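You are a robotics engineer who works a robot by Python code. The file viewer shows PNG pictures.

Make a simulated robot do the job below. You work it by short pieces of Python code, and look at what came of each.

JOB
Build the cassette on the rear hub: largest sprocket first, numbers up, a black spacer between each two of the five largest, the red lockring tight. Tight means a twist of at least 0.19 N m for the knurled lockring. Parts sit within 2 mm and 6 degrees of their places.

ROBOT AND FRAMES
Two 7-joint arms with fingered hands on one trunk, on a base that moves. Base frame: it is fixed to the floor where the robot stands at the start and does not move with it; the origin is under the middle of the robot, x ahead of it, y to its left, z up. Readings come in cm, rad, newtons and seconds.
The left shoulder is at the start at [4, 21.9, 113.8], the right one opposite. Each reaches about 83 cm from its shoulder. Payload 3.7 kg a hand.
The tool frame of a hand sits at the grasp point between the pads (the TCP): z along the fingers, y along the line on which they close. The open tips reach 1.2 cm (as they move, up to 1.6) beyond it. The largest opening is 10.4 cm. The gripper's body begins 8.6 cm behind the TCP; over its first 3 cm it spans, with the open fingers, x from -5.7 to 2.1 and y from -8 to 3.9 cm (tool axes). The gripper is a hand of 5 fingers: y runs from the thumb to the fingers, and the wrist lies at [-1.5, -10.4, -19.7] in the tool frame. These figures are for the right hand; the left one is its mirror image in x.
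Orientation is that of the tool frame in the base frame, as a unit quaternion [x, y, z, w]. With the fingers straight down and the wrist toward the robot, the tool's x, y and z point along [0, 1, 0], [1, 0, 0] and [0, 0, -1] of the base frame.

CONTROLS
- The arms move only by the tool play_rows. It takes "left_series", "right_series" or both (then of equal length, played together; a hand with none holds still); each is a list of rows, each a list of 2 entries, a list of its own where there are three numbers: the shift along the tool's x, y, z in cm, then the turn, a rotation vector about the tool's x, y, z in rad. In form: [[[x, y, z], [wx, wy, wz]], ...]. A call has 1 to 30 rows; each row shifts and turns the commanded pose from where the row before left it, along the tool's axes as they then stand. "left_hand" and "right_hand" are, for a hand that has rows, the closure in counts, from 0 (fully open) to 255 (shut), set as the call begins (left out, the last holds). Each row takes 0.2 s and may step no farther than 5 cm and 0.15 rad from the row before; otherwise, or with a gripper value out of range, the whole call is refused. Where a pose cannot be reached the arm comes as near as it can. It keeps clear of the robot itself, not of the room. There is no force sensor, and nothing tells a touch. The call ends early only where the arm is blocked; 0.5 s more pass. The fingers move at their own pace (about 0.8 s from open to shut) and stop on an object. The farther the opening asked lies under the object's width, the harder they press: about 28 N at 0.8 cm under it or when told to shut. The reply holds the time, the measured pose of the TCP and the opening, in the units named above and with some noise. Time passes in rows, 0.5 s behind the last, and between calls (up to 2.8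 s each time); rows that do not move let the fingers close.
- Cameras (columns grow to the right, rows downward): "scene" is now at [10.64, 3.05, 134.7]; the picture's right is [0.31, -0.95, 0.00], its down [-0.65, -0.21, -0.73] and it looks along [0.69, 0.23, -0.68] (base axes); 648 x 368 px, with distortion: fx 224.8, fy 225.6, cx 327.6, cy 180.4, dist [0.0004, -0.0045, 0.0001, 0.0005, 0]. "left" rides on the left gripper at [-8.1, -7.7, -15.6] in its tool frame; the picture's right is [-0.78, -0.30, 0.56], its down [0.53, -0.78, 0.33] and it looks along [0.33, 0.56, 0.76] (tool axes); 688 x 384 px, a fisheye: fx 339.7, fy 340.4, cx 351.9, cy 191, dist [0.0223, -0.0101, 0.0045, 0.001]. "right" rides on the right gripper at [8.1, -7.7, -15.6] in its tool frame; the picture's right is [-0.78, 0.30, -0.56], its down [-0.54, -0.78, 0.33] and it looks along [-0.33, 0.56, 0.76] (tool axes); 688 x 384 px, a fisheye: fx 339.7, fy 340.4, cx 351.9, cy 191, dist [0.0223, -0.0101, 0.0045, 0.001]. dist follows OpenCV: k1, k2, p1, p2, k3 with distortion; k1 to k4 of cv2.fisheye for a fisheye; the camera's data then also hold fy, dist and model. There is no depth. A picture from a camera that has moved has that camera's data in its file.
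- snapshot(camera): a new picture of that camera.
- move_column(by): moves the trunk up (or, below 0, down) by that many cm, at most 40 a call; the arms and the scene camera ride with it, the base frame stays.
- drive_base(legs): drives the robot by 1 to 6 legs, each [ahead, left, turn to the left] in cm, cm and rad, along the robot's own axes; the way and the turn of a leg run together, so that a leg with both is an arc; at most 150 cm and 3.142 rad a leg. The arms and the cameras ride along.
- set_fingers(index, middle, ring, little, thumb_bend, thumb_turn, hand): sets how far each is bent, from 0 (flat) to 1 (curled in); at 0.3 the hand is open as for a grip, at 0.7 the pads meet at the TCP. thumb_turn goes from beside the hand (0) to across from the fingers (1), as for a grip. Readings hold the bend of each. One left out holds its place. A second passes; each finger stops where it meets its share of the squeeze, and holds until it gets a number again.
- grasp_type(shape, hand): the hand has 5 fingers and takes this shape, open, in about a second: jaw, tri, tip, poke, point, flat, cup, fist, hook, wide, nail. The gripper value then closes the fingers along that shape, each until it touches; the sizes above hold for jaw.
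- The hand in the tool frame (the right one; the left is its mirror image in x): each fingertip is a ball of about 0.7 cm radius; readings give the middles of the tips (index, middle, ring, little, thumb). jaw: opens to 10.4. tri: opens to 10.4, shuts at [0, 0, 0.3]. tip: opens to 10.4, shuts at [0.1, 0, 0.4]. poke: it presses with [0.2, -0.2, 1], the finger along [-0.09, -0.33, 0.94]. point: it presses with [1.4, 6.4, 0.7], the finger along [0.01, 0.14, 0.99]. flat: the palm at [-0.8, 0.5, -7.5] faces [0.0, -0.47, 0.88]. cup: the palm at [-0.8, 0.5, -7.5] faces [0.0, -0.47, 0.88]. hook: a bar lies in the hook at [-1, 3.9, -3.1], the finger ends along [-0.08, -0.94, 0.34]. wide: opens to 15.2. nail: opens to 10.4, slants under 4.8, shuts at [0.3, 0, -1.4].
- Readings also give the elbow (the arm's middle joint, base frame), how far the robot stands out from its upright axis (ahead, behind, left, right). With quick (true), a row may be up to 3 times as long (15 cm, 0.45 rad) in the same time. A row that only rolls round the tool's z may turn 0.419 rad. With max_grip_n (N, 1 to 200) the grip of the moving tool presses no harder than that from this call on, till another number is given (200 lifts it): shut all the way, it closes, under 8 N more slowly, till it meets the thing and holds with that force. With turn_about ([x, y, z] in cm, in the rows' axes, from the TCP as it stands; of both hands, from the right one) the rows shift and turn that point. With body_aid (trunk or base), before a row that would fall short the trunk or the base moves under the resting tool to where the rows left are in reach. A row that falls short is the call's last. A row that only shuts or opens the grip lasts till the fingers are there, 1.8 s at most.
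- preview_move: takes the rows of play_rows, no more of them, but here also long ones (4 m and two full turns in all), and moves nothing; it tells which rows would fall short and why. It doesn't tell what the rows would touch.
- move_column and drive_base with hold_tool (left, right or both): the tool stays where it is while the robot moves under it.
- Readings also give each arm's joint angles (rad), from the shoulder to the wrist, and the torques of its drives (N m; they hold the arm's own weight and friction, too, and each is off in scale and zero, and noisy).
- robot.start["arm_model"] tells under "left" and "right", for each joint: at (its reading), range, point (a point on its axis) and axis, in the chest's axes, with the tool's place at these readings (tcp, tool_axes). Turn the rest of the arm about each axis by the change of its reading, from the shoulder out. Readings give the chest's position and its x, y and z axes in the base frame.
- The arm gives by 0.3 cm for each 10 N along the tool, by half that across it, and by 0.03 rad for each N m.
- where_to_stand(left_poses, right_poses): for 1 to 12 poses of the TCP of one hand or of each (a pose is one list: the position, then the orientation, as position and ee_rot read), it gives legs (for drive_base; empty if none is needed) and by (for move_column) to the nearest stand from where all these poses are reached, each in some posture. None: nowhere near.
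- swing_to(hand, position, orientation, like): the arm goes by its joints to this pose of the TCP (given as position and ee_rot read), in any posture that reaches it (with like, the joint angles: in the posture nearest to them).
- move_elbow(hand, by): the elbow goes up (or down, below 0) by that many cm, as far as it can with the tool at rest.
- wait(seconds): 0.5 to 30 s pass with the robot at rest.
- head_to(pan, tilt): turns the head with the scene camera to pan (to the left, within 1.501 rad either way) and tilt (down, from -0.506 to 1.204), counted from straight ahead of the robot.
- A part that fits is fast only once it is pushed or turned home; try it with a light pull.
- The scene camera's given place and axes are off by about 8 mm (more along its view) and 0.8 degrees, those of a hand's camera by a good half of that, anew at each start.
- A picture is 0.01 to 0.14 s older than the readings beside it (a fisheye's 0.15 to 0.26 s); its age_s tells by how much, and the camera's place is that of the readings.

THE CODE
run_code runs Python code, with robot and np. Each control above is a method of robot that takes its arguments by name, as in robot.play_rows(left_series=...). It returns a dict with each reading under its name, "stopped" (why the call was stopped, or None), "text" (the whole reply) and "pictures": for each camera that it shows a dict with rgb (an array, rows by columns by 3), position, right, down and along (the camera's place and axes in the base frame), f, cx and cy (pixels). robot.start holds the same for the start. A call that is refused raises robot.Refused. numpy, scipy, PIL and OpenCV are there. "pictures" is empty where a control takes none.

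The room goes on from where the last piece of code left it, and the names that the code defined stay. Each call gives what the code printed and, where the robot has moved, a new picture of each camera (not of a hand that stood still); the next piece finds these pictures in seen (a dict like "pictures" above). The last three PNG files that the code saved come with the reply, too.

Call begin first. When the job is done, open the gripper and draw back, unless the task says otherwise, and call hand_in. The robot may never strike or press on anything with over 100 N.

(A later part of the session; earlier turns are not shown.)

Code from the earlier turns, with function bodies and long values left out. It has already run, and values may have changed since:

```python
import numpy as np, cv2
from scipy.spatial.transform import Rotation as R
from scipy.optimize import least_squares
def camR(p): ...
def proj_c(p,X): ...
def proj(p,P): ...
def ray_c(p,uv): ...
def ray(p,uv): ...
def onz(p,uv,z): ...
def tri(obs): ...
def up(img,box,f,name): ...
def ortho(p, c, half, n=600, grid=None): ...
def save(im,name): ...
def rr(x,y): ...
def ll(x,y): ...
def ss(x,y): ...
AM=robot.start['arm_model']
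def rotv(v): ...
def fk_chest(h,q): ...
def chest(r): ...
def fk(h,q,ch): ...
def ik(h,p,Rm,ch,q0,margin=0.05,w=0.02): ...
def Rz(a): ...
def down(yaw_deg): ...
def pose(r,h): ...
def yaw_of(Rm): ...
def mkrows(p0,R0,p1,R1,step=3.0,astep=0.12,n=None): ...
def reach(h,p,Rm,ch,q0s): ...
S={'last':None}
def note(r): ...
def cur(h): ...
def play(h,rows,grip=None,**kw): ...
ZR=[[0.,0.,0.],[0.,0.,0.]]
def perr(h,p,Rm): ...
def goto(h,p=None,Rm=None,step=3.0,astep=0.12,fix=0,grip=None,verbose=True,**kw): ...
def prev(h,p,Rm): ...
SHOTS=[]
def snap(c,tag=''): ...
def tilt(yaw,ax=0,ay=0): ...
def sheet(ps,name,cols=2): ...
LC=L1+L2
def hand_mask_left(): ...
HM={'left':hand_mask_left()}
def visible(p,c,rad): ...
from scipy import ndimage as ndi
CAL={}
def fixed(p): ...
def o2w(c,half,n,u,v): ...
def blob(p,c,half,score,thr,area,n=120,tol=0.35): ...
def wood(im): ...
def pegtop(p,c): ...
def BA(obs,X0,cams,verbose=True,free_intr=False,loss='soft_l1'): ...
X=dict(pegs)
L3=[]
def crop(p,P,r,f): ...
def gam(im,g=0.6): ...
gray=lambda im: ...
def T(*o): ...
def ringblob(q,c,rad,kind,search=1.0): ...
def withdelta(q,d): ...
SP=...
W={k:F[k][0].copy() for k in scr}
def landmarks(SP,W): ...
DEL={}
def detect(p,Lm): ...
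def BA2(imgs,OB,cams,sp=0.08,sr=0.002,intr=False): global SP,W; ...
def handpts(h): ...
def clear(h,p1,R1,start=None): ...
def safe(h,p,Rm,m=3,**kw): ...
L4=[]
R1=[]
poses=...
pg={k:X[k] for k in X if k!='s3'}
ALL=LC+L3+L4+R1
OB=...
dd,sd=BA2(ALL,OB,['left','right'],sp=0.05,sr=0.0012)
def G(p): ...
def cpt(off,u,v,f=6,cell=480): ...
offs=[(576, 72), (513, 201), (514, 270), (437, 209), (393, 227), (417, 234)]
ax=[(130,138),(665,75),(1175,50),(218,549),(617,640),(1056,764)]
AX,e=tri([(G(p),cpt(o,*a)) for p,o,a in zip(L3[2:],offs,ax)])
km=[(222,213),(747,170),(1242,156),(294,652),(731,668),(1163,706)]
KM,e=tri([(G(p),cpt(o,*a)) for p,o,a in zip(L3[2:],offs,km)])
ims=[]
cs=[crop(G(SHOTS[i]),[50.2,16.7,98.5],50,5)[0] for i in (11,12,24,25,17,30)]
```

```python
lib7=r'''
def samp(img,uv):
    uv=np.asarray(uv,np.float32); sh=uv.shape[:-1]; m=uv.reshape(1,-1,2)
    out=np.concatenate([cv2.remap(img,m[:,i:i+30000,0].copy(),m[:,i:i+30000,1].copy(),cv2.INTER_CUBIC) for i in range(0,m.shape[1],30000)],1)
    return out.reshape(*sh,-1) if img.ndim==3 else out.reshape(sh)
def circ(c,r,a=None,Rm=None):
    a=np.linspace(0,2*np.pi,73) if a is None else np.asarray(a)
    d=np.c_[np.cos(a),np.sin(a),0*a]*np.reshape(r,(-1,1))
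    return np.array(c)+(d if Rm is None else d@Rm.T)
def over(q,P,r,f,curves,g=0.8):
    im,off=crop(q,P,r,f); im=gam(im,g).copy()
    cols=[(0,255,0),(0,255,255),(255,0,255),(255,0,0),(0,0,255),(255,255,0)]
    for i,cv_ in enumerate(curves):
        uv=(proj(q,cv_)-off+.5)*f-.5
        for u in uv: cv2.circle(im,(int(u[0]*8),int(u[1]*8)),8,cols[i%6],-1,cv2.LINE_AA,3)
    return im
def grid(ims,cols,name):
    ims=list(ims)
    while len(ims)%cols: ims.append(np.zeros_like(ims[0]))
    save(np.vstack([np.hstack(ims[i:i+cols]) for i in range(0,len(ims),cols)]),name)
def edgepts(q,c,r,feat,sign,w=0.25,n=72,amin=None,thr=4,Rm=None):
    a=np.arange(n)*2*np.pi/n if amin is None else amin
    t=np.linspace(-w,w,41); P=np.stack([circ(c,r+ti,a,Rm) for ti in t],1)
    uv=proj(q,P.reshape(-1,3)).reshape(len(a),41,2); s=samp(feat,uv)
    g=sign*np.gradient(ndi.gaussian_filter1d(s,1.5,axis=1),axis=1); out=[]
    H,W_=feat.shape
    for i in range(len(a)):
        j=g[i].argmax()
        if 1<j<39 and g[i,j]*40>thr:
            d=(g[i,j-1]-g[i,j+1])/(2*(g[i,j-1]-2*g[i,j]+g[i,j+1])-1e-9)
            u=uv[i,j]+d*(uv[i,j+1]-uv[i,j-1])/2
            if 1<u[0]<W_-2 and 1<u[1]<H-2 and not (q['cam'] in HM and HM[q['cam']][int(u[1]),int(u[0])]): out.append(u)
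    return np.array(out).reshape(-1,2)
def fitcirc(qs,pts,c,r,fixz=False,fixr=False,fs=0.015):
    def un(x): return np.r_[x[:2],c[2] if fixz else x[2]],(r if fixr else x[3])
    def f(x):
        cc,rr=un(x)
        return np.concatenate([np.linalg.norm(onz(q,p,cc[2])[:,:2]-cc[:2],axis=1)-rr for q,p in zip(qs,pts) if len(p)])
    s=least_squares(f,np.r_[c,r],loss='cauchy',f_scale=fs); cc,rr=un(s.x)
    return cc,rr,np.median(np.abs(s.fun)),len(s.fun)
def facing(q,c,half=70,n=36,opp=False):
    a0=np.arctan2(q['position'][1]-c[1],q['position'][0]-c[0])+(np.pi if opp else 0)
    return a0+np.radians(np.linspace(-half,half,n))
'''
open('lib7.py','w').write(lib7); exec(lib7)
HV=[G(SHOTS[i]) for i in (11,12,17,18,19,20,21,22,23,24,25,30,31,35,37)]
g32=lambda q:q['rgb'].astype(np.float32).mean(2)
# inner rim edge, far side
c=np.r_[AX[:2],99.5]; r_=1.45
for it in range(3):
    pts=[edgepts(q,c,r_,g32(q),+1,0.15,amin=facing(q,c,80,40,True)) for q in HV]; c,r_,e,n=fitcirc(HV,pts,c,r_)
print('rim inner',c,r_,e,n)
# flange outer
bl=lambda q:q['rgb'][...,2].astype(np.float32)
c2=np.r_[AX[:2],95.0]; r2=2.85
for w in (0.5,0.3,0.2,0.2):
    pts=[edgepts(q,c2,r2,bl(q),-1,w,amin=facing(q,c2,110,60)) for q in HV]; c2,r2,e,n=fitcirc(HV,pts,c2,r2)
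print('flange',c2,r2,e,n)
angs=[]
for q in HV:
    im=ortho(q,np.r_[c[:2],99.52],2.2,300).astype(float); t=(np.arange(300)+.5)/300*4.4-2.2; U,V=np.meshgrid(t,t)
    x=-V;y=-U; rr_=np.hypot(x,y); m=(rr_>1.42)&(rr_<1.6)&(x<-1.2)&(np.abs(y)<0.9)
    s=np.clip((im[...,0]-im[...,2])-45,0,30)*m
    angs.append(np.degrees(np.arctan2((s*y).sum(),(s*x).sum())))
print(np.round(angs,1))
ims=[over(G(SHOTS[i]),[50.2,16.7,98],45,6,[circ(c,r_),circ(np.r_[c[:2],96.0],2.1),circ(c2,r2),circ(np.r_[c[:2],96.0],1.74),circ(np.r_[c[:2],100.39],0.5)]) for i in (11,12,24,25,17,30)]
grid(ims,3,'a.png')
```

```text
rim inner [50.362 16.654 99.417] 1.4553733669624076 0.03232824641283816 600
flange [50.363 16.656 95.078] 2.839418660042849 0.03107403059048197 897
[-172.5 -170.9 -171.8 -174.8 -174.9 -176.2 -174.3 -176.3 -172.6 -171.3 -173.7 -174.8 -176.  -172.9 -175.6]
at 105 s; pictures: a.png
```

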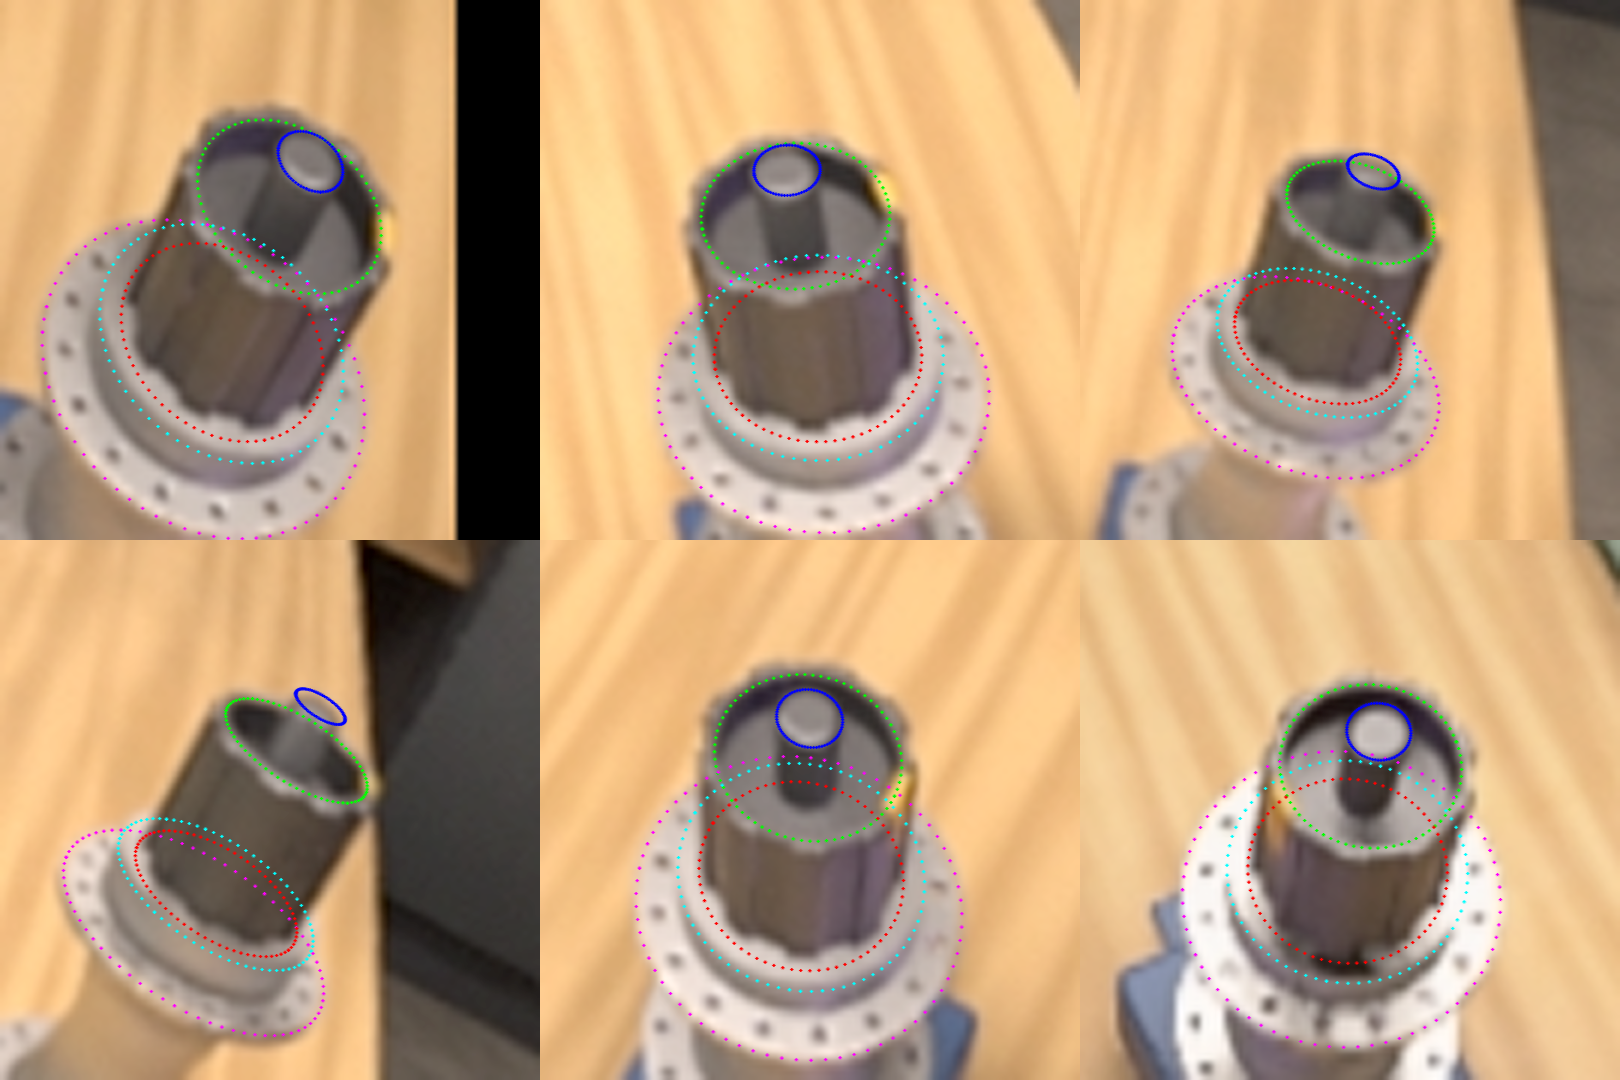

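```python
HUB=np.array([50.363,16.655]); ZTOP=99.45; KEY=-174.7
GA=[G(p) for p in ALL]
def steep(q,c): d=np.array(c)-q['position']; return -d[2]/np.linalg.norm(d)
def notgreen(q):
    im=q['rgb'].astype(np.float32); return im[...,0]-im[...,1]*0.0
def polar(q,c,r0,r1,nr=60,na=720,img=None,Rm=None):
    a=np.arange(na)*2*np.pi/na; rs=np.linspace(r0,r1,nr)
    P=np.stack([circ(c,r,a,Rm) for r in rs],0)
    return samp(q['rgb'] if img is None else img,proj(q,P.reshape(-1,3)).reshape(nr,na,2)),rs,a
# outline fit r=r0+A cos(N(a-phi))
def outline(q,c,N,r0):
    im=q['rgb'].astype(np.float32); pl,rs,a=polar(q,c,r0-0.75,r0+0.6,55,N*16,im[...,0].copy())
    ins=np.median(pl[:6],0); out=np.median(pl[-6:],0)
    ins=ndi.median_filter(ins,25,mode='wrap'); 
    s=(pl-out)/np.maximum(ins-out,1); rr=np.full(len(a),np.nan)
    for i in range(len(a)):
        if ins[i]-out[i]<25: continue
        k=np.where(s[:,i]>0.5)[0]
        if len(k) and k[-1]<len(rs)-1:
            j=k[-1]; rr[i]=rs[j]+(rs[1]-rs[0])*(s[j,i]-.5)/(s[j,i]-s[j+1,i])
    ok=~np.isnan(rr); return proj(q,circ(c,rr[ok],a[ok]))
def tooth(a,N,x): return x[0]+x[1]*np.cos(N*(a-x[3]))+x[2]*np.cos(2*N*(a-x[3]))
SPK={}
for N in (28,24,21,18,16,14,12):
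    c=np.r_[SP[N][:2],87.6] if N in SP else np.r_[X['p%d'%N][:2]+[0.05,0.1],87.6]; r0=1.27/2/np.sin(np.pi/N)-0.08
    qs=[q for q in GA if visible(q,c,r0+0.6) and steep(q,c)>0.8 and np.linalg.norm(q['position']-c)<42]
    x=None
    for it in range(3):
        pts=[outline(q,c,N,r0) for q in qs]
        def pol(cc):
            d=np.concatenate([onz(q,p,cc[2]) for q,p in zip(qs,pts)])-cc; return np.hypot(d[:,0],d[:,1]),np.arctan2(d[:,1],d[:,0])
        if x is None:
            r_,a_=pol(c); x=np.r_[r0,0.2,0,np.angle(((r_-r_.mean())*np.exp(1j*N*a_)).sum())/N]
        def f(y):
            r_,a_=pol(y[:3]); return r_-tooth(a_,N,y[3:])
        s=least_squares(f,np.r_[c,x],loss='cauchy',f_scale=0.03); c=s.x[:3]; x=s.x[3:]
    # key mark
    ka=[]
    for q in qs:
        pl,rs,a=polar(q,c+[0,0,0.05],1.8,min(2.7,r0-0.1),12,720); pl=pl.astype(float); y=((pl[...,0]+pl[...,1])/2-pl[...,2]).mean(0); y=np.clip(y-np.median(y)-0.35*(y.max()-np.median(y)),0,None)
        ka.append(np.degrees(np.angle((y*np.exp(1j*a)).sum())))
    ka=np.array(ka); k=np.degrees(np.angle(np.exp(1j*np.radians(ka)).mean())); k=k+np.median((ka-k+180)%360-180)
    SPK[N]=dict(c=c,x=x,key=k)
    print(N,len(qs),c,x[:3],'res',np.median(np.abs(s.fun)).round(3),'key',round(k,2),'sd',np.std((ka-k+180)%360-180).round(2),'hole key',np.degrees(SP[N][3]).round(2) if N in SP else None,'phase(teeth)',(((np.degrees(x[3])-k)/(360/N))%1).round(3))
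```

```text
28 3 [79.17  36.864 87.611] [5.546 0.32  0.067] res 0.017 key -9.65 sd 0.25 hole key -9.79 phase(teeth) 0.599
24 2 [81.552 11.926 87.43 ] [4.77  0.314 0.057] res 0.022 key 37.43 sd 0.08 hole key 37.26 phase(teeth) 0.644
numpy/_core/fromnumeric.py:3860: RuntimeWarning: Mean of empty slice.
  return _methods._mean(a, axis=axis, dtype=dtype,
numpy/_core/_methods.py:144: RuntimeWarning: invalid value encountered in scalar divide
  ret = ret.dtype.type(ret / rcount)
21 1 [ 60.966  44.156 115.89 ] [ 0. -0.  0.] res nan key 47.85 sd 0.0 hole key 84.26 phase(teeth) 0.828
18 12 [65.996 38.162 87.637] [3.534 0.322 0.068] res 0.02 key 131.48 sd 0.27 hole key 131.19 phase(teeth) 0.735
16 6 [80.329 23.924 87.651] [3.128 0.318 0.067] res 0.022 key 178.28 sd 0.27 hole key None phase(teeth) 0.772
14 5 [64.91  50.105 87.959] [2.726 0.315 0.065] res 0.022 key -134.97 sd 0.22 hole key None phase(teeth) 0.812
12 17 [67.076 26.226 87.976] [2.398 0.339 0.045] res 0.028 key -88.54 sd 0.61 hole key None phase(teeth) 0.86
at 105 s; pictures: none, as the robot has not moved
```

```python
SPC={}
ims=[]
for k,c in {'s1':(52.9,50.2),'s2':(53.5,42.5),'s3':(45.0,49.4),'s4':(45.6,41.8)}.items():
    c=np.r_[c,88.2]
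    qs=[q for q in GA if visible(q,c,2.4) and steep(q,c)>0.6]
    r_=1.45
    for w in (0.5,0.3,0.15):
        pts=[edgepts(q,c,r_,q['rgb'][...,0].astype(np.float32),-1,w) for q in qs]; c,r_,e,n=fitcirc(qs,pts,c,r_)
    c2=c-[0,0,0.4]; r2=2.15
    for w in (0.25,0.15,0.15):
        pts=[edgepts(q,c2,r2,q['rgb'][...,1].astype(np.float32),+1,w,amin=(facing(q,c2,100,50,True) if steep(q,c)<0.97 else None)) for q in qs]; c2,r2,e2,n=fitcirc(qs,pts,c2,r2)
    print(k,len(qs),'peg',c,round(r_,3),round(e,3),'ring',c2,round(r2,3),round(e2,3))
    SPC[k]=dict(peg=c,c=c2,r=r2)
    qs.sort(key=lambda q:steep(q,c)*np.linalg.norm(q['position']-c)); 
    ims.append(over(qs[0],c2,30,8,[circ(c,r_),circ(c2,r2)]))
c=np.array([68.2,14.2,88.6]); qs=[q for q in GA if visible(q,c,2.4) and steep(q,c)>0.55]; r_=2.0
red=lambda q:(q['rgb'][...,0].astype(np.float32)-q['rgb'][...,1])/(q['rgb'][...,0].astype(np.float32)+q['rgb'][...,1]+10)*200
for w in (0.6,0.3,0.15,0.15):
    pts=[edgepts(q,c,r_,red(q),-1,w,amin=(facing(q,c,95,50,True) if steep(q,c)<0.985 else None)) for q in qs]; c,r_,e,n=fitcirc(qs,pts,c,r_)
print('lock',c,r_,e,len(qs)); LOCK=dict(c=c,r=r_)
qs.sort(key=lambda q:steep(q,c)*np.linalg.norm(q['position']-c)); 
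for q in qs[:4]: ims.append(over(q,c,30,8,[circ(c,r_),circ(c-[0,0,0.7],r_,facing(q,c,90)),circ(np.r_[c[:2],85.9],1.8,facing(q,c,90))]))
grid(ims,4,'a.png')
```

```text
s1 8 peg [52.872 50.036 88.046] 1.412 0.04 ring [52.865 50.    87.691] 2.105 0.03
s2 17 peg [53.554 42.554 88.023] 1.395 0.027 ring [53.534 42.543 87.63 ] 2.131 0.024
s3 3 peg [44.902 49.314 88.058] 1.411 0.034 ring [44.905 49.257 87.802] 2.084 0.035
s4 12 peg [45.569 41.821 88.051] 1.39 0.026 ring [45.548 41.816 87.625] 2.139 0.023
lock [68.182 14.263 88.621] 1.9857365432384073 0.039620793358621675 22
at 105 s; pictures: a.png
```

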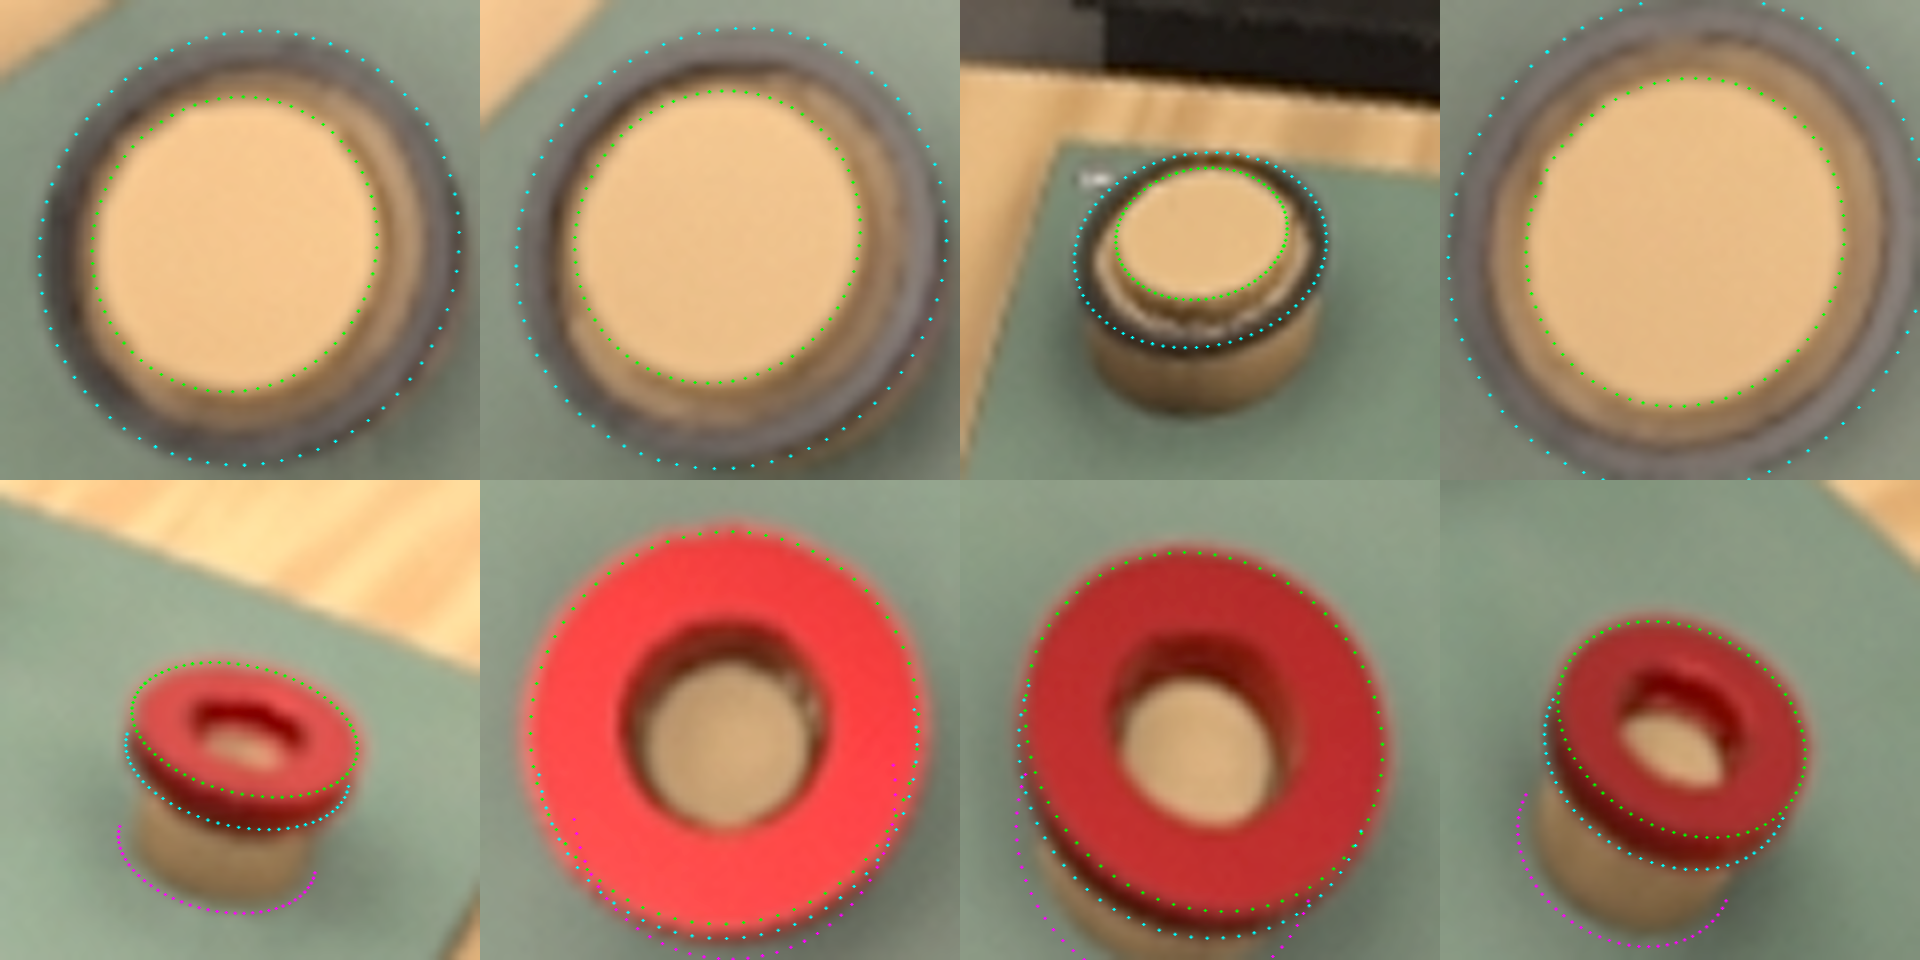

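```python
SPK[21]=dict(c=np.array([77.902,50.795,87.62]),x=np.array([4.15,0.32,0.067,0]),key=84.26); SPK[24]['c']=np.array([81.44,11.972,87.62]); SPK[24]['x'][0]=4.745
safe('right',(48,-6,111),tilt(30))
FT={}
for sh in ['wide','tri','jaw','tip']:
    r=note(robot.grasp_type(shape=sh,hand='left')); FT[sh]=[]
    print(sh)
    for g in [0,30,60,90,120,150,180,210]:
        r=play('left',[ZR,ZR],g); FT[sh].append((g,r['left_width'],np.array(r['left_fingertips']),r['left_bend']))
        print(' ',g,r['left_width'],r['left_fingertips'],r['left_bend'])
    r=play('left',[ZR,ZR],0)
```

```text
right at [ 47.97  -5.99 111.15] err [-0.03  0.01  0.15] [ 0.001 -0.003 -0.   ] q [ 2.105  1.031 -1.468  2.286 -1.452  1.342 -2.321] w 10.35
wide
  0 15.2 [[-0.59, 8.21, -1.5], [1.11, 8.34, -1.29], [2.74, 8.3, -1.73], [4.53, 7.65, -3.68], [-0.05, -8.27, -1.53]] [0.14, 0.16, 0.13, 0.0, 0.0, 1.0]
  30 13.36 [[-0.63, 7.35, -0.68], [1.07, 7.42, -0.66], [2.77, 7.52, -0.98], [4.41, 7.11, -2.99], [-0.07, -7.37, -0.67]] [0.21, 0.22, 0.2, 0.11, 0.0, 1.0]
  60 11.44 [[-0.59, 6.46, -0.06], [1.12, 6.57, 0.13], [2.69, 6.63, -0.22], [4.31, 6.3, -2.29], [-0.01, -6.45, -0.24]] [0.27, 0.26, 0.26, 0.23, 0.15, 0.97]
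  90 9.54 [[-0.49, 5.62, 0.33], [1.13, 5.63, 0.39], [2.69, 5.7, -0.1], [4.28, 5.5, -1.8], [-0.07, -5.56, 0.3]] [0.32, 0.32, 0.32, 0.33, 0.35, 0.97]
  120 7.9 [[-0.59, 4.7, 0.36], [1.07, 4.81, 0.41], [2.71, 4.79, 0.04], [4.28, 4.81, -1.49], [0.01, -4.79, 0.32]] [0.4, 0.39, 0.39, 0.4, 0.4, 0.99]
  150 6.1 [[-0.6, 3.82, 0.43], [1.13, 3.88, 0.41], [2.74, 4.0, -0.01], [4.24, 4.15, -1.12], [0.0, -3.88, 0.29]] [0.46, 0.46, 0.45, 0.45, 0.47, 1.0]
  180 4.21 [[-0.6, 2.88, 0.52], [1.1, 2.94, 0.41], [2.64, 2.97, -0.07], [4.22, 3.18, -1.28], [0.14, -2.84, 0.35]] [0.53, 0.53, 0.53, 0.53, 0.54, 1.0]
  210 2.54 [[-0.57, 1.79, 0.37], [1.08, 1.99, 0.4], [2.73, 2.25, 0.0], [4.22, 2.34, -1.27], [-0.06, -1.98, 0.27]] [0.61, 0.6, 0.59, 0.6, 0.6, 1.0]
tri
  0 9.89 [[-0.89, 5.77, 0.33], [0.93, 5.86, 0.42], [2.51, -0.61, -5.45], [3.57, -0.85, -6.12], [-0.06, -5.87, 0.19]] [0.3, 0.3, 0.95, 0.96, 0.33, 0.97]
  30 9.03 [[-0.86, 5.33, 0.41], [0.9, 5.25, 0.46], [2.51, -0.61, -5.45], [3.69, -0.8, -6.23], [0.05, -5.38, 0.27]] [0.35, 0.35, 0.95, 0.96, 0.36, 0.98]
  60 7.86 [[-0.76, 4.76, 0.32], [0.84, 4.64, 0.34], [2.51, -0.61, -5.45], [3.69, -0.8, -6.23], [-0.03, -4.63, 0.3]] [0.39, 0.4, 0.95, 0.96, 0.4, 0.99]
  90 6.71 [[-0.87, 4.04, 0.35], [0.9, 4.1, 0.33], [2.51, -0.61, -5.45], [3.62, -0.74, -6.18], [-0.02, -4.22, 0.31]] [0.44, 0.44, 0.95, 0.96, 0.44, 0.99]
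  120 5.38 [[-0.75, 3.34, 0.47], [0.87, 3.57, 0.44], [2.51, -0.61, -5.45], [3.73, -0.78, -6.17], [0.01, -3.49, 0.29]] [0.49, 0.49, 0.95, 0.96, 0.5, 1.0]
  150 4.2 [[-0.79, 2.95, 0.42], [0.85, 2.93, 0.45], [2.51, -0.61, -5.45], [3.58, -0.81, -6.25], [0.05, -2.84, 0.32]] [0.53, 0.53, 0.95, 0.96, 0.54, 1.0]
  180 2.9 [[-0.83, 2.14, 0.44], [0.91, 2.21, 0.43], [2.51, -0.61, -5.45], [3.75, -0.74, -6.18], [0.0, -2.29, 0.39]] [0.58, 0.59, 0.95, 0.96, 0.59, 1.0]
  210 1.66 [[-0.75, 0.87, 0.2], [0.87, 1.24, 0.15], [2.5, -0.67, -5.94], [3.56, -0.82, -6.52], [-0.19, -0.27, -0.11]] [0.7, 0.68, 0.97, 0.99, 0.8, 1.0]
jaw
  0 10.3 [[-0.53, 5.73, 0.3], [1.17, 5.84, 0.38], [2.8, 5.88, -0.03], [4.3, 5.42, -1.75], [-0.07, -5.98, 0.16]] [0.31, 0.3, 0.3, 0.33, 0.3, 0.97]
  30 9.29 [[-0.58, 4.61, 0.54], [1.14, 4.8, 0.43], [2.8, 5.4, 0.0], [4.32, 5.34, -1.69], [0.07, -3.78, 0.57]] [0.37, 0.38, 0.34, 0.35, 0.34, 0.99]
  60 7.96 [[-0.59, 4.64, 0.43], [1.07, 4.71, 0.43], [2.8, 4.84, 0.02], [4.16, 4.68, -1.36], [0.02, -4.7, 0.3]] [0.4, 0.39, 0.39, 0.41, 0.4, 0.99]
  90 6.82 [[-0.61, 4.12, 0.41], [1.07, 4.06, 0.37], [2.81, 4.2, 0.01], [4.29, 4.28, -1.34], [0.02, -4.09, 0.35]] [0.44, 0.44, 0.44, 0.44, 0.44, 0.99]
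  120 5.52 [[-0.58, 3.37, 0.43], [1.18, 3.49, 0.41], [2.69, 3.56, -0.01], [4.18, 3.73, -1.17], [-0.01, -3.58, 0.32]] [0.49, 0.49, 0.48, 0.49, 0.49, 1.0]
  150 4.23 [[-0.64, 2.8, 0.39], [1.05, 2.81, 0.44], [2.64, 2.84, 0.03], [4.17, 2.98, -1.17], [0.01, -2.84, 0.22]] [0.54, 0.54, 0.53, 0.53, 0.54, 1.0]
  180 2.81 [[-0.56, 2.1, 0.42], [1.16, 2.12, 0.35], [2.71, 2.34, 0.06], [4.25, 2.45, -1.12], [-0.04, -2.02, 0.33]] [0.59, 0.58, 0.58, 0.58, 0.6, 1.0]
  210 1.9 [[-0.63, 1.38, 0.3], [1.18, 1.49, 0.3], [2.75, 1.75, -0.07], [4.37, 1.96, -1.26], [-0.14, -1.32, 0.2]] [0.65, 0.64, 0.63, 0.63, 0.63, 1.0]
tip
  0 9.24 [[0.01, 5.88, 0.21], [0.92, -0.38, -4.75], [2.5, -0.72, -5.51], [3.76, -0.82, -6.22], [0.01, -5.95, 0.09]] [0.3, 0.93, 0.95, 0.96, 0.34, 0.97]
  30 9.45 [[0.01, 5.33, 0.39], [0.92, -0.38, -4.75], [2.5, -0.72, -5.51], [3.76, -0.82, -6.22], [0.09, -5.47, 0.34]] [0.34, 0.93, 0.95, 0.96, 0.33, 0.98]
  60 8.27 [[-0.01, 4.68, 0.32], [0.92, -0.38, -4.75], [2.43, -0.73, -5.72], [3.62, -0.82, -6.16], [-0.03, -4.72, 0.29]] [0.39, 0.93, 0.95, 0.96, 0.39, 0.99]
  90 7.13 [[-0.03, 3.99, 0.52], [0.92, -0.31, -4.67], [2.54, -0.65, -5.44], [3.7, -0.78, -6.19], [0.01, -4.15, 0.31]] [0.44, 0.93, 0.95, 0.96, 0.43, 1.0]
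  120 5.39 [[-0.01, 3.45, 0.39], [0.92, -0.31, -4.67], [2.54, -0.65, -5.44], [3.6, -0.76, -6.19], [0.02, -3.49, 0.32]] [0.49, 0.93, 0.95, 0.96, 0.49, 1.0]
  150 4.05 [[-0.03, 2.79, 0.4], [0.89, -0.33, -4.8], [2.54, -0.65, -5.44], [3.73, -0.73, -6.21], [0.04, -2.84, 0.33]] [0.53, 0.93, 0.95, 0.96, 0.54, 1.0]
  180 2.86 [[-0.01, 2.22, 0.45], [0.89, -0.33, -4.8], [2.54, -0.65, -5.44], [3.73, -0.73, -6.21], [-0.06, -2.34, 0.35]] [0.57, 0.93, 0.95, 0.96, 0.59, 1.0]
  210 1.78 [[-0.02, 1.49, 0.38], [0.89, -0.33, -4.8], [2.54, -0.65, -5.44], [3.59, -0.77, -6.22], [0.0, -1.71, 0.33]] [0.63, 0.93, 0.95, 0.96, 0.63, 1.0]
at 155 s; pictures: scene, right, left
```

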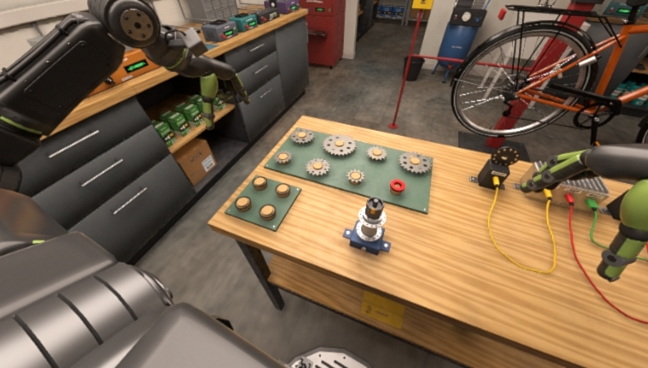

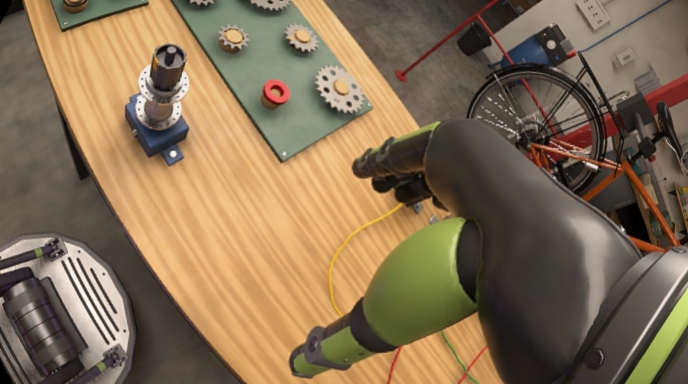

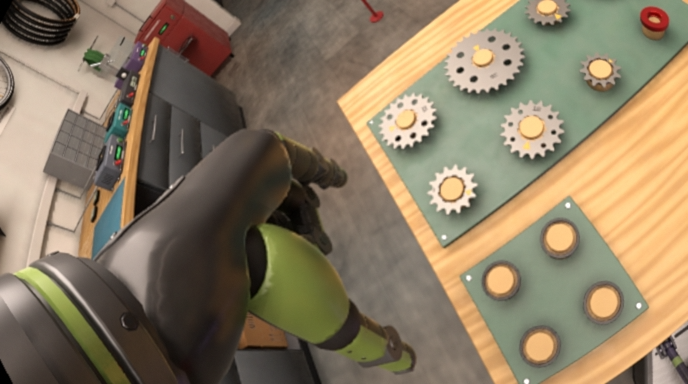

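```python
CAMT={}
for h in ('left','right'):
    ps=[];Rs=[]
    for p in SHOTS:
        if p['cam']==h:
            t,Rm=pose(p['read'],h); ps.append(Rm.T@(p['position']-t)); Rs.append(Rm.T@camR(p))
    pn=np.median(ps,0); Rn=R.from_matrix(Rs).mean().as_matrix(); print(h,pn,np.std(ps,0))
    CAMT[h]=dict(pn=pn,Rn=Rn,p=pn+Rn@CAL[h][:3],R=Rn@rotv(CAL[h][3:6]))
def tool_from_cam(q):
    h=q['cam']; Rt=camR(q)@CAMT[h]['R'].T; return q['position']-Rt@CAMT[h]['p'],Rt
def lookpose(h,C,T,uv,roll):
    p=[s for s in SHOTS if s['cam']==h][0]
    d=CAMT[h]['R']@ray_c(p,uv)[0]; w=np.array(T,float)-C; w/=np.linalg.norm(w)
    R0=R.align_vectors([w,[0,0,1.]],[d,[0,1.,0]],weights=[1e4,1])[0].as_matrix()
    Rt=rotv(w*np.radians(roll))@R0
    return np.array(C)-Rt@CAMT[h]['p'],Rt
def jm(h,q): rg=np.array(AM[h]['range']); return np.minimum(q-rg[:,0],rg[:,1]-q)
ch=chest(S['last']); q0=np.array(S['last']['right_joint angles'])
for az in (250,275):
  for el in (20,35):
    for roll in (-60,-30,0,30,60):
        C=np.r_[HUB,99.5]+22*np.array([np.cos(np.radians(az))*np.cos(np.radians(el)),np.sin(np.radians(az))*np.cos(np.radians(el)),np.sin(np.radians(el))])
        p,Rm=lookpose('right',C,np.r_[HUB,99.5],(120,170),roll)
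        q,e=ik('right',p,Rm,ch,q0,0.1,0.01)
        print(az,el,roll,p,'e',round(e,2),'q',q,'elbow',fk('right',q,ch)[2].round(0),np.round(clear('right',p,Rm,(p,Rm)),1))
```

```text
left [ -8.155  -7.781 -15.581] [0.102 0.09  0.076]
right [  8.161  -7.613 -15.69 ] [0.103 0.085 0.087]
250 20 -60 [ 51.774  12.386 112.878] e 1.58 q [ 1.795  0.878 -1.707  2.22  -2.762 -0.097 -2.902] elbow [ 37. -37. 119.] [14.1  7.5]
250 20 -30 [ 56.421   9.633 110.139] e 0.0 q [ 1.364  0.921 -1.388  2.171 -2.552  0.026 -2.902] elbow [ 36. -38. 110.] [14.2  7.2]
250 20 0 [ 58.766   6.895 105.272] e 0.0 q [ 0.99   0.907 -1.075  2.158 -2.44   0.226 -2.725] elbow [ 34. -38. 103.] [9.8 7.4]
250 20 30 [58.18   4.904 99.582] e 0.0 q [ 0.77   0.91  -0.956  2.199 -2.616  0.414 -2.206] elbow [ 31. -38. 100.] [3.5 8.3]
250 20 60 [54.819  4.195 94.593] e 0.0 q [ 0.72   0.961 -1.038  2.286 -2.739  0.596 -1.634] elbow [ 30. -39. 100.] [-1.4  7.3]
250 35 -60 [ 52.999  15.753 113.336] e 0.0 q [ 2.178  0.642 -2.009  2.1   -2.526 -0.127 -2.902] elbow [ 38. -31. 128.] [19.4  7.8]
250 35 -30 [ 57.416  12.366 110.948] e 0.0 q [ 1.962  0.753 -1.863  2.08  -2.209  0.068 -2.902] elbow [ 39. -34. 123.] [16.4  7.3]
250 35 0 [ 59.351   8.5   106.705] e 0.0 q [ 1.517  0.856 -1.449  2.118 -2.215  0.417 -2.677] elbow [ 38. -36. 113.] [12.2  7.3]
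250 35 30 [ 58.285   5.192 101.745] e 0.0 q [ 1.368  0.926 -1.387  2.208 -2.393  0.628 -2.125] elbow [ 36. -38. 110.] [7.2 8.1]
250 35 60 [54.504  3.328 97.396] e 0.0 q [ 1.322  0.976 -1.427  2.33  -2.436  0.844 -1.606] elbow [ 35. -39. 109.] [3.  8.2]
275 20 -60 [ 53.446  13.382 112.878] e 1.2 q [ 1.882  0.674 -1.915  1.761 -2.762 -0.847 -2.902] elbow [ 41. -32. 121.] [14.1  7.5]
275 20 -30 [ 58.821  12.852 110.139] e 0.0 q [ 1.795  0.655 -1.94   1.665 -2.607 -0.754 -2.656] elbow [ 42. -32. 119.] [14.2  7.2]
275 20 0 [ 62.104  11.361 105.272] e 0.0 q [ 1.763  0.65  -2.023  1.627 -2.462 -0.628 -2.355] elbow [ 42. -32. 118.] [9.8 7.4]
275 20 30 [62.414  9.309 99.582] e 0.0 q [ 1.782  0.659 -2.167  1.671 -2.281 -0.489 -2.091] elbow [ 42. -32. 118.] [3.5 8.3]
275 20 60 [59.668  7.246 94.593] e 0.76 q [ 0.804  0.705 -0.88   1.82  -1.571  0.67  -2.902] elbow [ 35. -33.  97.] [-1.4  7.3]
275 35 -60 [ 53.133  16.951 113.336] e 0.0 q [ 2.122  0.497 -2.074  1.724 -2.762 -0.791 -2.79 ] elbow [ 41. -27. 128.] [19.4  7.8]
275 35 -30 [ 58.568  15.748 110.948] e 0.0 q [ 2.071  0.491 -2.127  1.642 -2.638 -0.678 -2.464] elbow [ 42. -27. 127.] [16.4  7.3]
275 35 0 [ 61.955  13.063 106.705] e 0.0 q [ 2.066  0.499 -2.244  1.638 -2.482 -0.539 -2.179] elbow [ 42. -28. 126.] [12.2  7.3]
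275 35 30 [ 62.387   9.614 101.745] e 3.04 q [ 1.721  0.726 -1.81   1.874 -1.571  0.204 -2.902] elbow [ 41. -33. 117.] [7.2 8.1]
275 35 60 [59.748  6.326 97.396] e 0.0 q [ 1.439  0.812 -1.508  1.848 -1.47   0.562 -2.728] elbow [ 39. -35. 111.] [3.  8.2]
at 155 s; pictures: none, as the robot has not moved
```

```python
for p in SHOTS[8:]:
    t,Rm=pose(p['read'],p['cam']); print(p['id'],Rm.T@(p['position']-t),end='; ')
print()
def raddist(h,p,Rm):
    H=handpts(h); P=p+H[:,:3]@Rm.T; return (np.linalg.norm(P[:,:2]-HUB,axis=1)-H[:,3]).min()
def obspose(az,el,d,roll,uv=(90,170),zt=99):
    C=np.r_[HUB,zt]+d*np.array([np.cos(np.radians(az))*np.cos(np.radians(el)),np.sin(np.radians(az))*np.cos(np.radians(el)),np.sin(np.radians(el))])
    return lookpose('right',C,np.r_[HUB,zt],uv,roll)
for az in (255,270,285):
  for el in (25,35):
    for roll in (0,20,40):
        p,Rm=obspose(az,el,26,roll)
        q,e=ik('right',p,Rm,ch,q0,0.1,0.01)
        print(az,el,roll,p,'e',round(e,2),'q',q,'elbow',fk('right',q,ch)[2].round(0),np.round(clear('right',p,Rm,(p,Rm)),1),raddist('right',p,Rm).round(1))
```

```text
8 [ -8.109  -7.86  -15.66 ]; 9 [ -7.904  -7.734 -15.707]; 10 [ -8.154  -7.755 -15.693]; 11 [ -8.363  -7.728 -15.568]; 12 [ -8.157  -7.746 -15.49 ]; 13 [ -8.17   -7.889 -15.639]; 14 [ -8.102  -7.666 -15.721]; 15 [ -8.233  -7.799 -15.631]; 16 [ -8.201  -7.731 -15.58 ]; 17 [ -8.178  -7.806 -15.563]; 18 [ -8.336  -7.762 -15.67 ]; 19 [ -8.266  -7.89  -15.609]; 20 [ -8.078  -7.796 -15.629]; 21 [ -8.221  -7.637 -15.561]; 22 [ -8.283  -7.709 -15.566]; 23 [ -8.113  -7.777 -15.5  ]; 24 [ -8.248  -7.789 -15.583]; 25 [ -8.106  -7.816 -15.419]; 26 [ -8.163  -7.784 -15.489]; 27 [ -8.04   -8.054 -15.575]; 28 [ -8.232  -7.817 -15.669]; 29 [ -8.109  -7.683 -15.644]; 30 [  8.068  -7.667 -15.694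]; 31 [  8.16   -7.573 -15.823]; 32 [  8.163  -7.685 -15.686]; 33 [  8.241  -7.434 -15.623]; 34 [  7.993  -7.642 -15.748]; 35 [  8.205  -7.709 -15.727]; 36 [  8.327  -7.584 -15.559]; 37 [  8.214  -7.556 -15.542]; 
255 25 0 [ 59.477   3.971 108.261] e 0.0 q [ 1.376  1.044 -1.403  2.126 -2.114  0.066 -2.89 ] elbow [ 33. -40. 111.] [12.8 11. ] 10.9
255 25 20 [ 59.684   1.996 104.285] e 0.0 q [ 1.135  1.06  -1.199  2.159 -2.328  0.256 -2.472] elbow [ 32. -41. 107.] [ 9.1 11.6] 14.4
255 25 40 [ 58.404   0.428 100.327] e 0.0 q [ 1.07   1.101 -1.203  2.215 -2.466  0.398 -2.066] elbow [ 30. -41. 107.] [ 4.5 12.3] 15.5
255 35 0 [ 59.932   5.67  109.839] e 0.0 q [ 1.731  0.955 -1.641  2.094 -1.945  0.208 -2.902] elbow [ 36. -39. 117.] [15.  10.9] 9.6
255 35 20 [ 59.968   3.054 106.245] e 0.0 q [ 1.518  1.008 -1.452  2.146 -2.147  0.422 -2.503] elbow [ 35. -40. 113.] [12.1 11.3] 13.7
255 35 40 [ 58.517   0.85  102.668] e 0.0 q [ 1.452  1.058 -1.434  2.218 -2.242  0.585 -2.138] elbow [ 33. -40. 112.] [ 8.  11.9] 15.1
270 25 0 [ 62.449   6.762 108.261] e 0.0 q [ 1.816  0.83  -1.96   1.781 -2.535 -0.456 -2.312] elbow [ 38. -36. 119.] [12.8 11. ] 10.9
270 25 20 [ 63.161   4.908 104.285] e 0.0 q [ 1.865  0.838 -2.097  1.811 -2.347 -0.349 -2.209] elbow [ 38. -36. 120.] [ 9.1 11.6] 14.4
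270 25 40 [ 62.329   3.062 100.327] e 1.45 q [ 1.409  0.962 -1.544  1.942 -1.571  0.196 -2.902] elbow [ 36. -39. 111.] [ 4.5 12.3] 15.5
270 35 0 [ 62.449   8.521 109.839] e 0.0 q [ 2.142  0.668 -2.25   1.774 -2.392 -0.44  -2.29 ] elbow [ 38. -32. 127.] [15.  10.9] 9.6
270 35 20 [ 63.161   6.004 106.245] e 0.0 q [ 2.174  0.678 -2.354  1.82  -2.249 -0.321 -2.149] elbow [ 38. -33. 127.] [12.1 11.3] 13.7
270 35 40 [ 62.329   3.499 102.668] e 0.51 q [ 1.461  0.907 -1.43   1.914 -1.571  0.478 -2.902] elbow [ 37. -38. 112.] [ 8.  11.9] 15.1
285 25 0 [ 64.598  10.227 108.261] e 0.0 q [ 1.845  0.556 -2.089  1.39  -2.577 -0.88  -2.177] elbow [ 43. -29. 121.] [12.8 11. ] 10.9
285 25 20 [ 65.765   8.62  104.285] e 0.0 q [ 1.87   0.558 -2.204  1.417 -2.512 -0.761 -1.956] elbow [ 43. -29. 121.] [ 9.1 11.6] 14.4
285 25 40 [ 65.44    6.623 100.327] e 5.97 q [ 1.49   0.795 -1.612  1.828 -1.571  0.207 -2.902] elbow [ 40. -35. 112.] [ 4.5 12.3] 15.5
285 35 0 [ 64.143  11.926 109.839] e 0.0 q [ 2.023  0.471 -2.206  1.415 -2.605 -0.811 -2.089] elbow [ 43. -27. 126.] [15.  10.9] 9.6
285 35 20 [ 65.482   9.679 106.245] e 0.0 q [ 2.076  0.457 -2.363  1.453 -2.492 -0.707 -1.897] elbow [ 42. -27. 127.] [12.1 11.3] 13.7
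285 35 40 [ 65.327   7.045 102.668] e 5.11 q [ 1.571  0.751 -1.558  1.809 -1.571  0.429 -2.902] elbow [ 41. -34. 114.] [ 8.  11.9] 15.1
at 155 s; pictures: none, as the robot has not moved
```

```python
note(robot.grasp_type(shape='fist',hand='right'))
p,Rm=obspose(255,28,26,20)
r=safe('right',p,Rm,step=2,astep=0.1); print(r['right_elbow'])
note(robot.grasp_type(shape='wide',hand='left')); play('left',[ZR]*3,50)
safe('left',(52,32,110),tilt(-30))
r=safe('left',(50.4,16.7,106),tilt(-40),m=1.5); print(r['left_fingertips'], r.get("left joints allow a turn about the tool's z of"))
note(robot.wait(seconds=1))
a=snap('left'); b=snap('right'); 
save(np.vstack([up(a['rgb'],(240,130,520,384),4,None)[:,:1120],up(b['rgb'],(0,20,280,260),4,None)]),'a.png')
```

```text
right at [ 59.63   2.53 104.69] err [-0.13   0.252 -0.202] [-0.005  0.002  0.006] q [ 1.401  1.072 -1.449  2.166 -2.407  0.253 -2.304] w 0.0
[32.73, -40.68, 111.44]
left at [ 52.06  31.63 110.07] err [ 0.06 -0.37  0.07] [0.    0.    0.003] q [-0.572  1.939  1.007  2.14   1.819 -1.119  0.387] w 12.23
left at [ 50.43  16.84 105.8 ] err [ 0.03  0.14 -0.2 ] [0.    0.004 0.005] q [-0.721  2.356  1.058  2.239  1.681 -0.824  0.752] w 12.23
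[[-0.6, 6.8, -0.19], [1.08, 6.84, -0.1], [2.73, 6.91, -0.5], [4.3, 6.49, -2.41], [-0.09, -6.9, -0.36]] [1.571, -0.698]
at 168 s; pictures: scene, right, left, a.png
```

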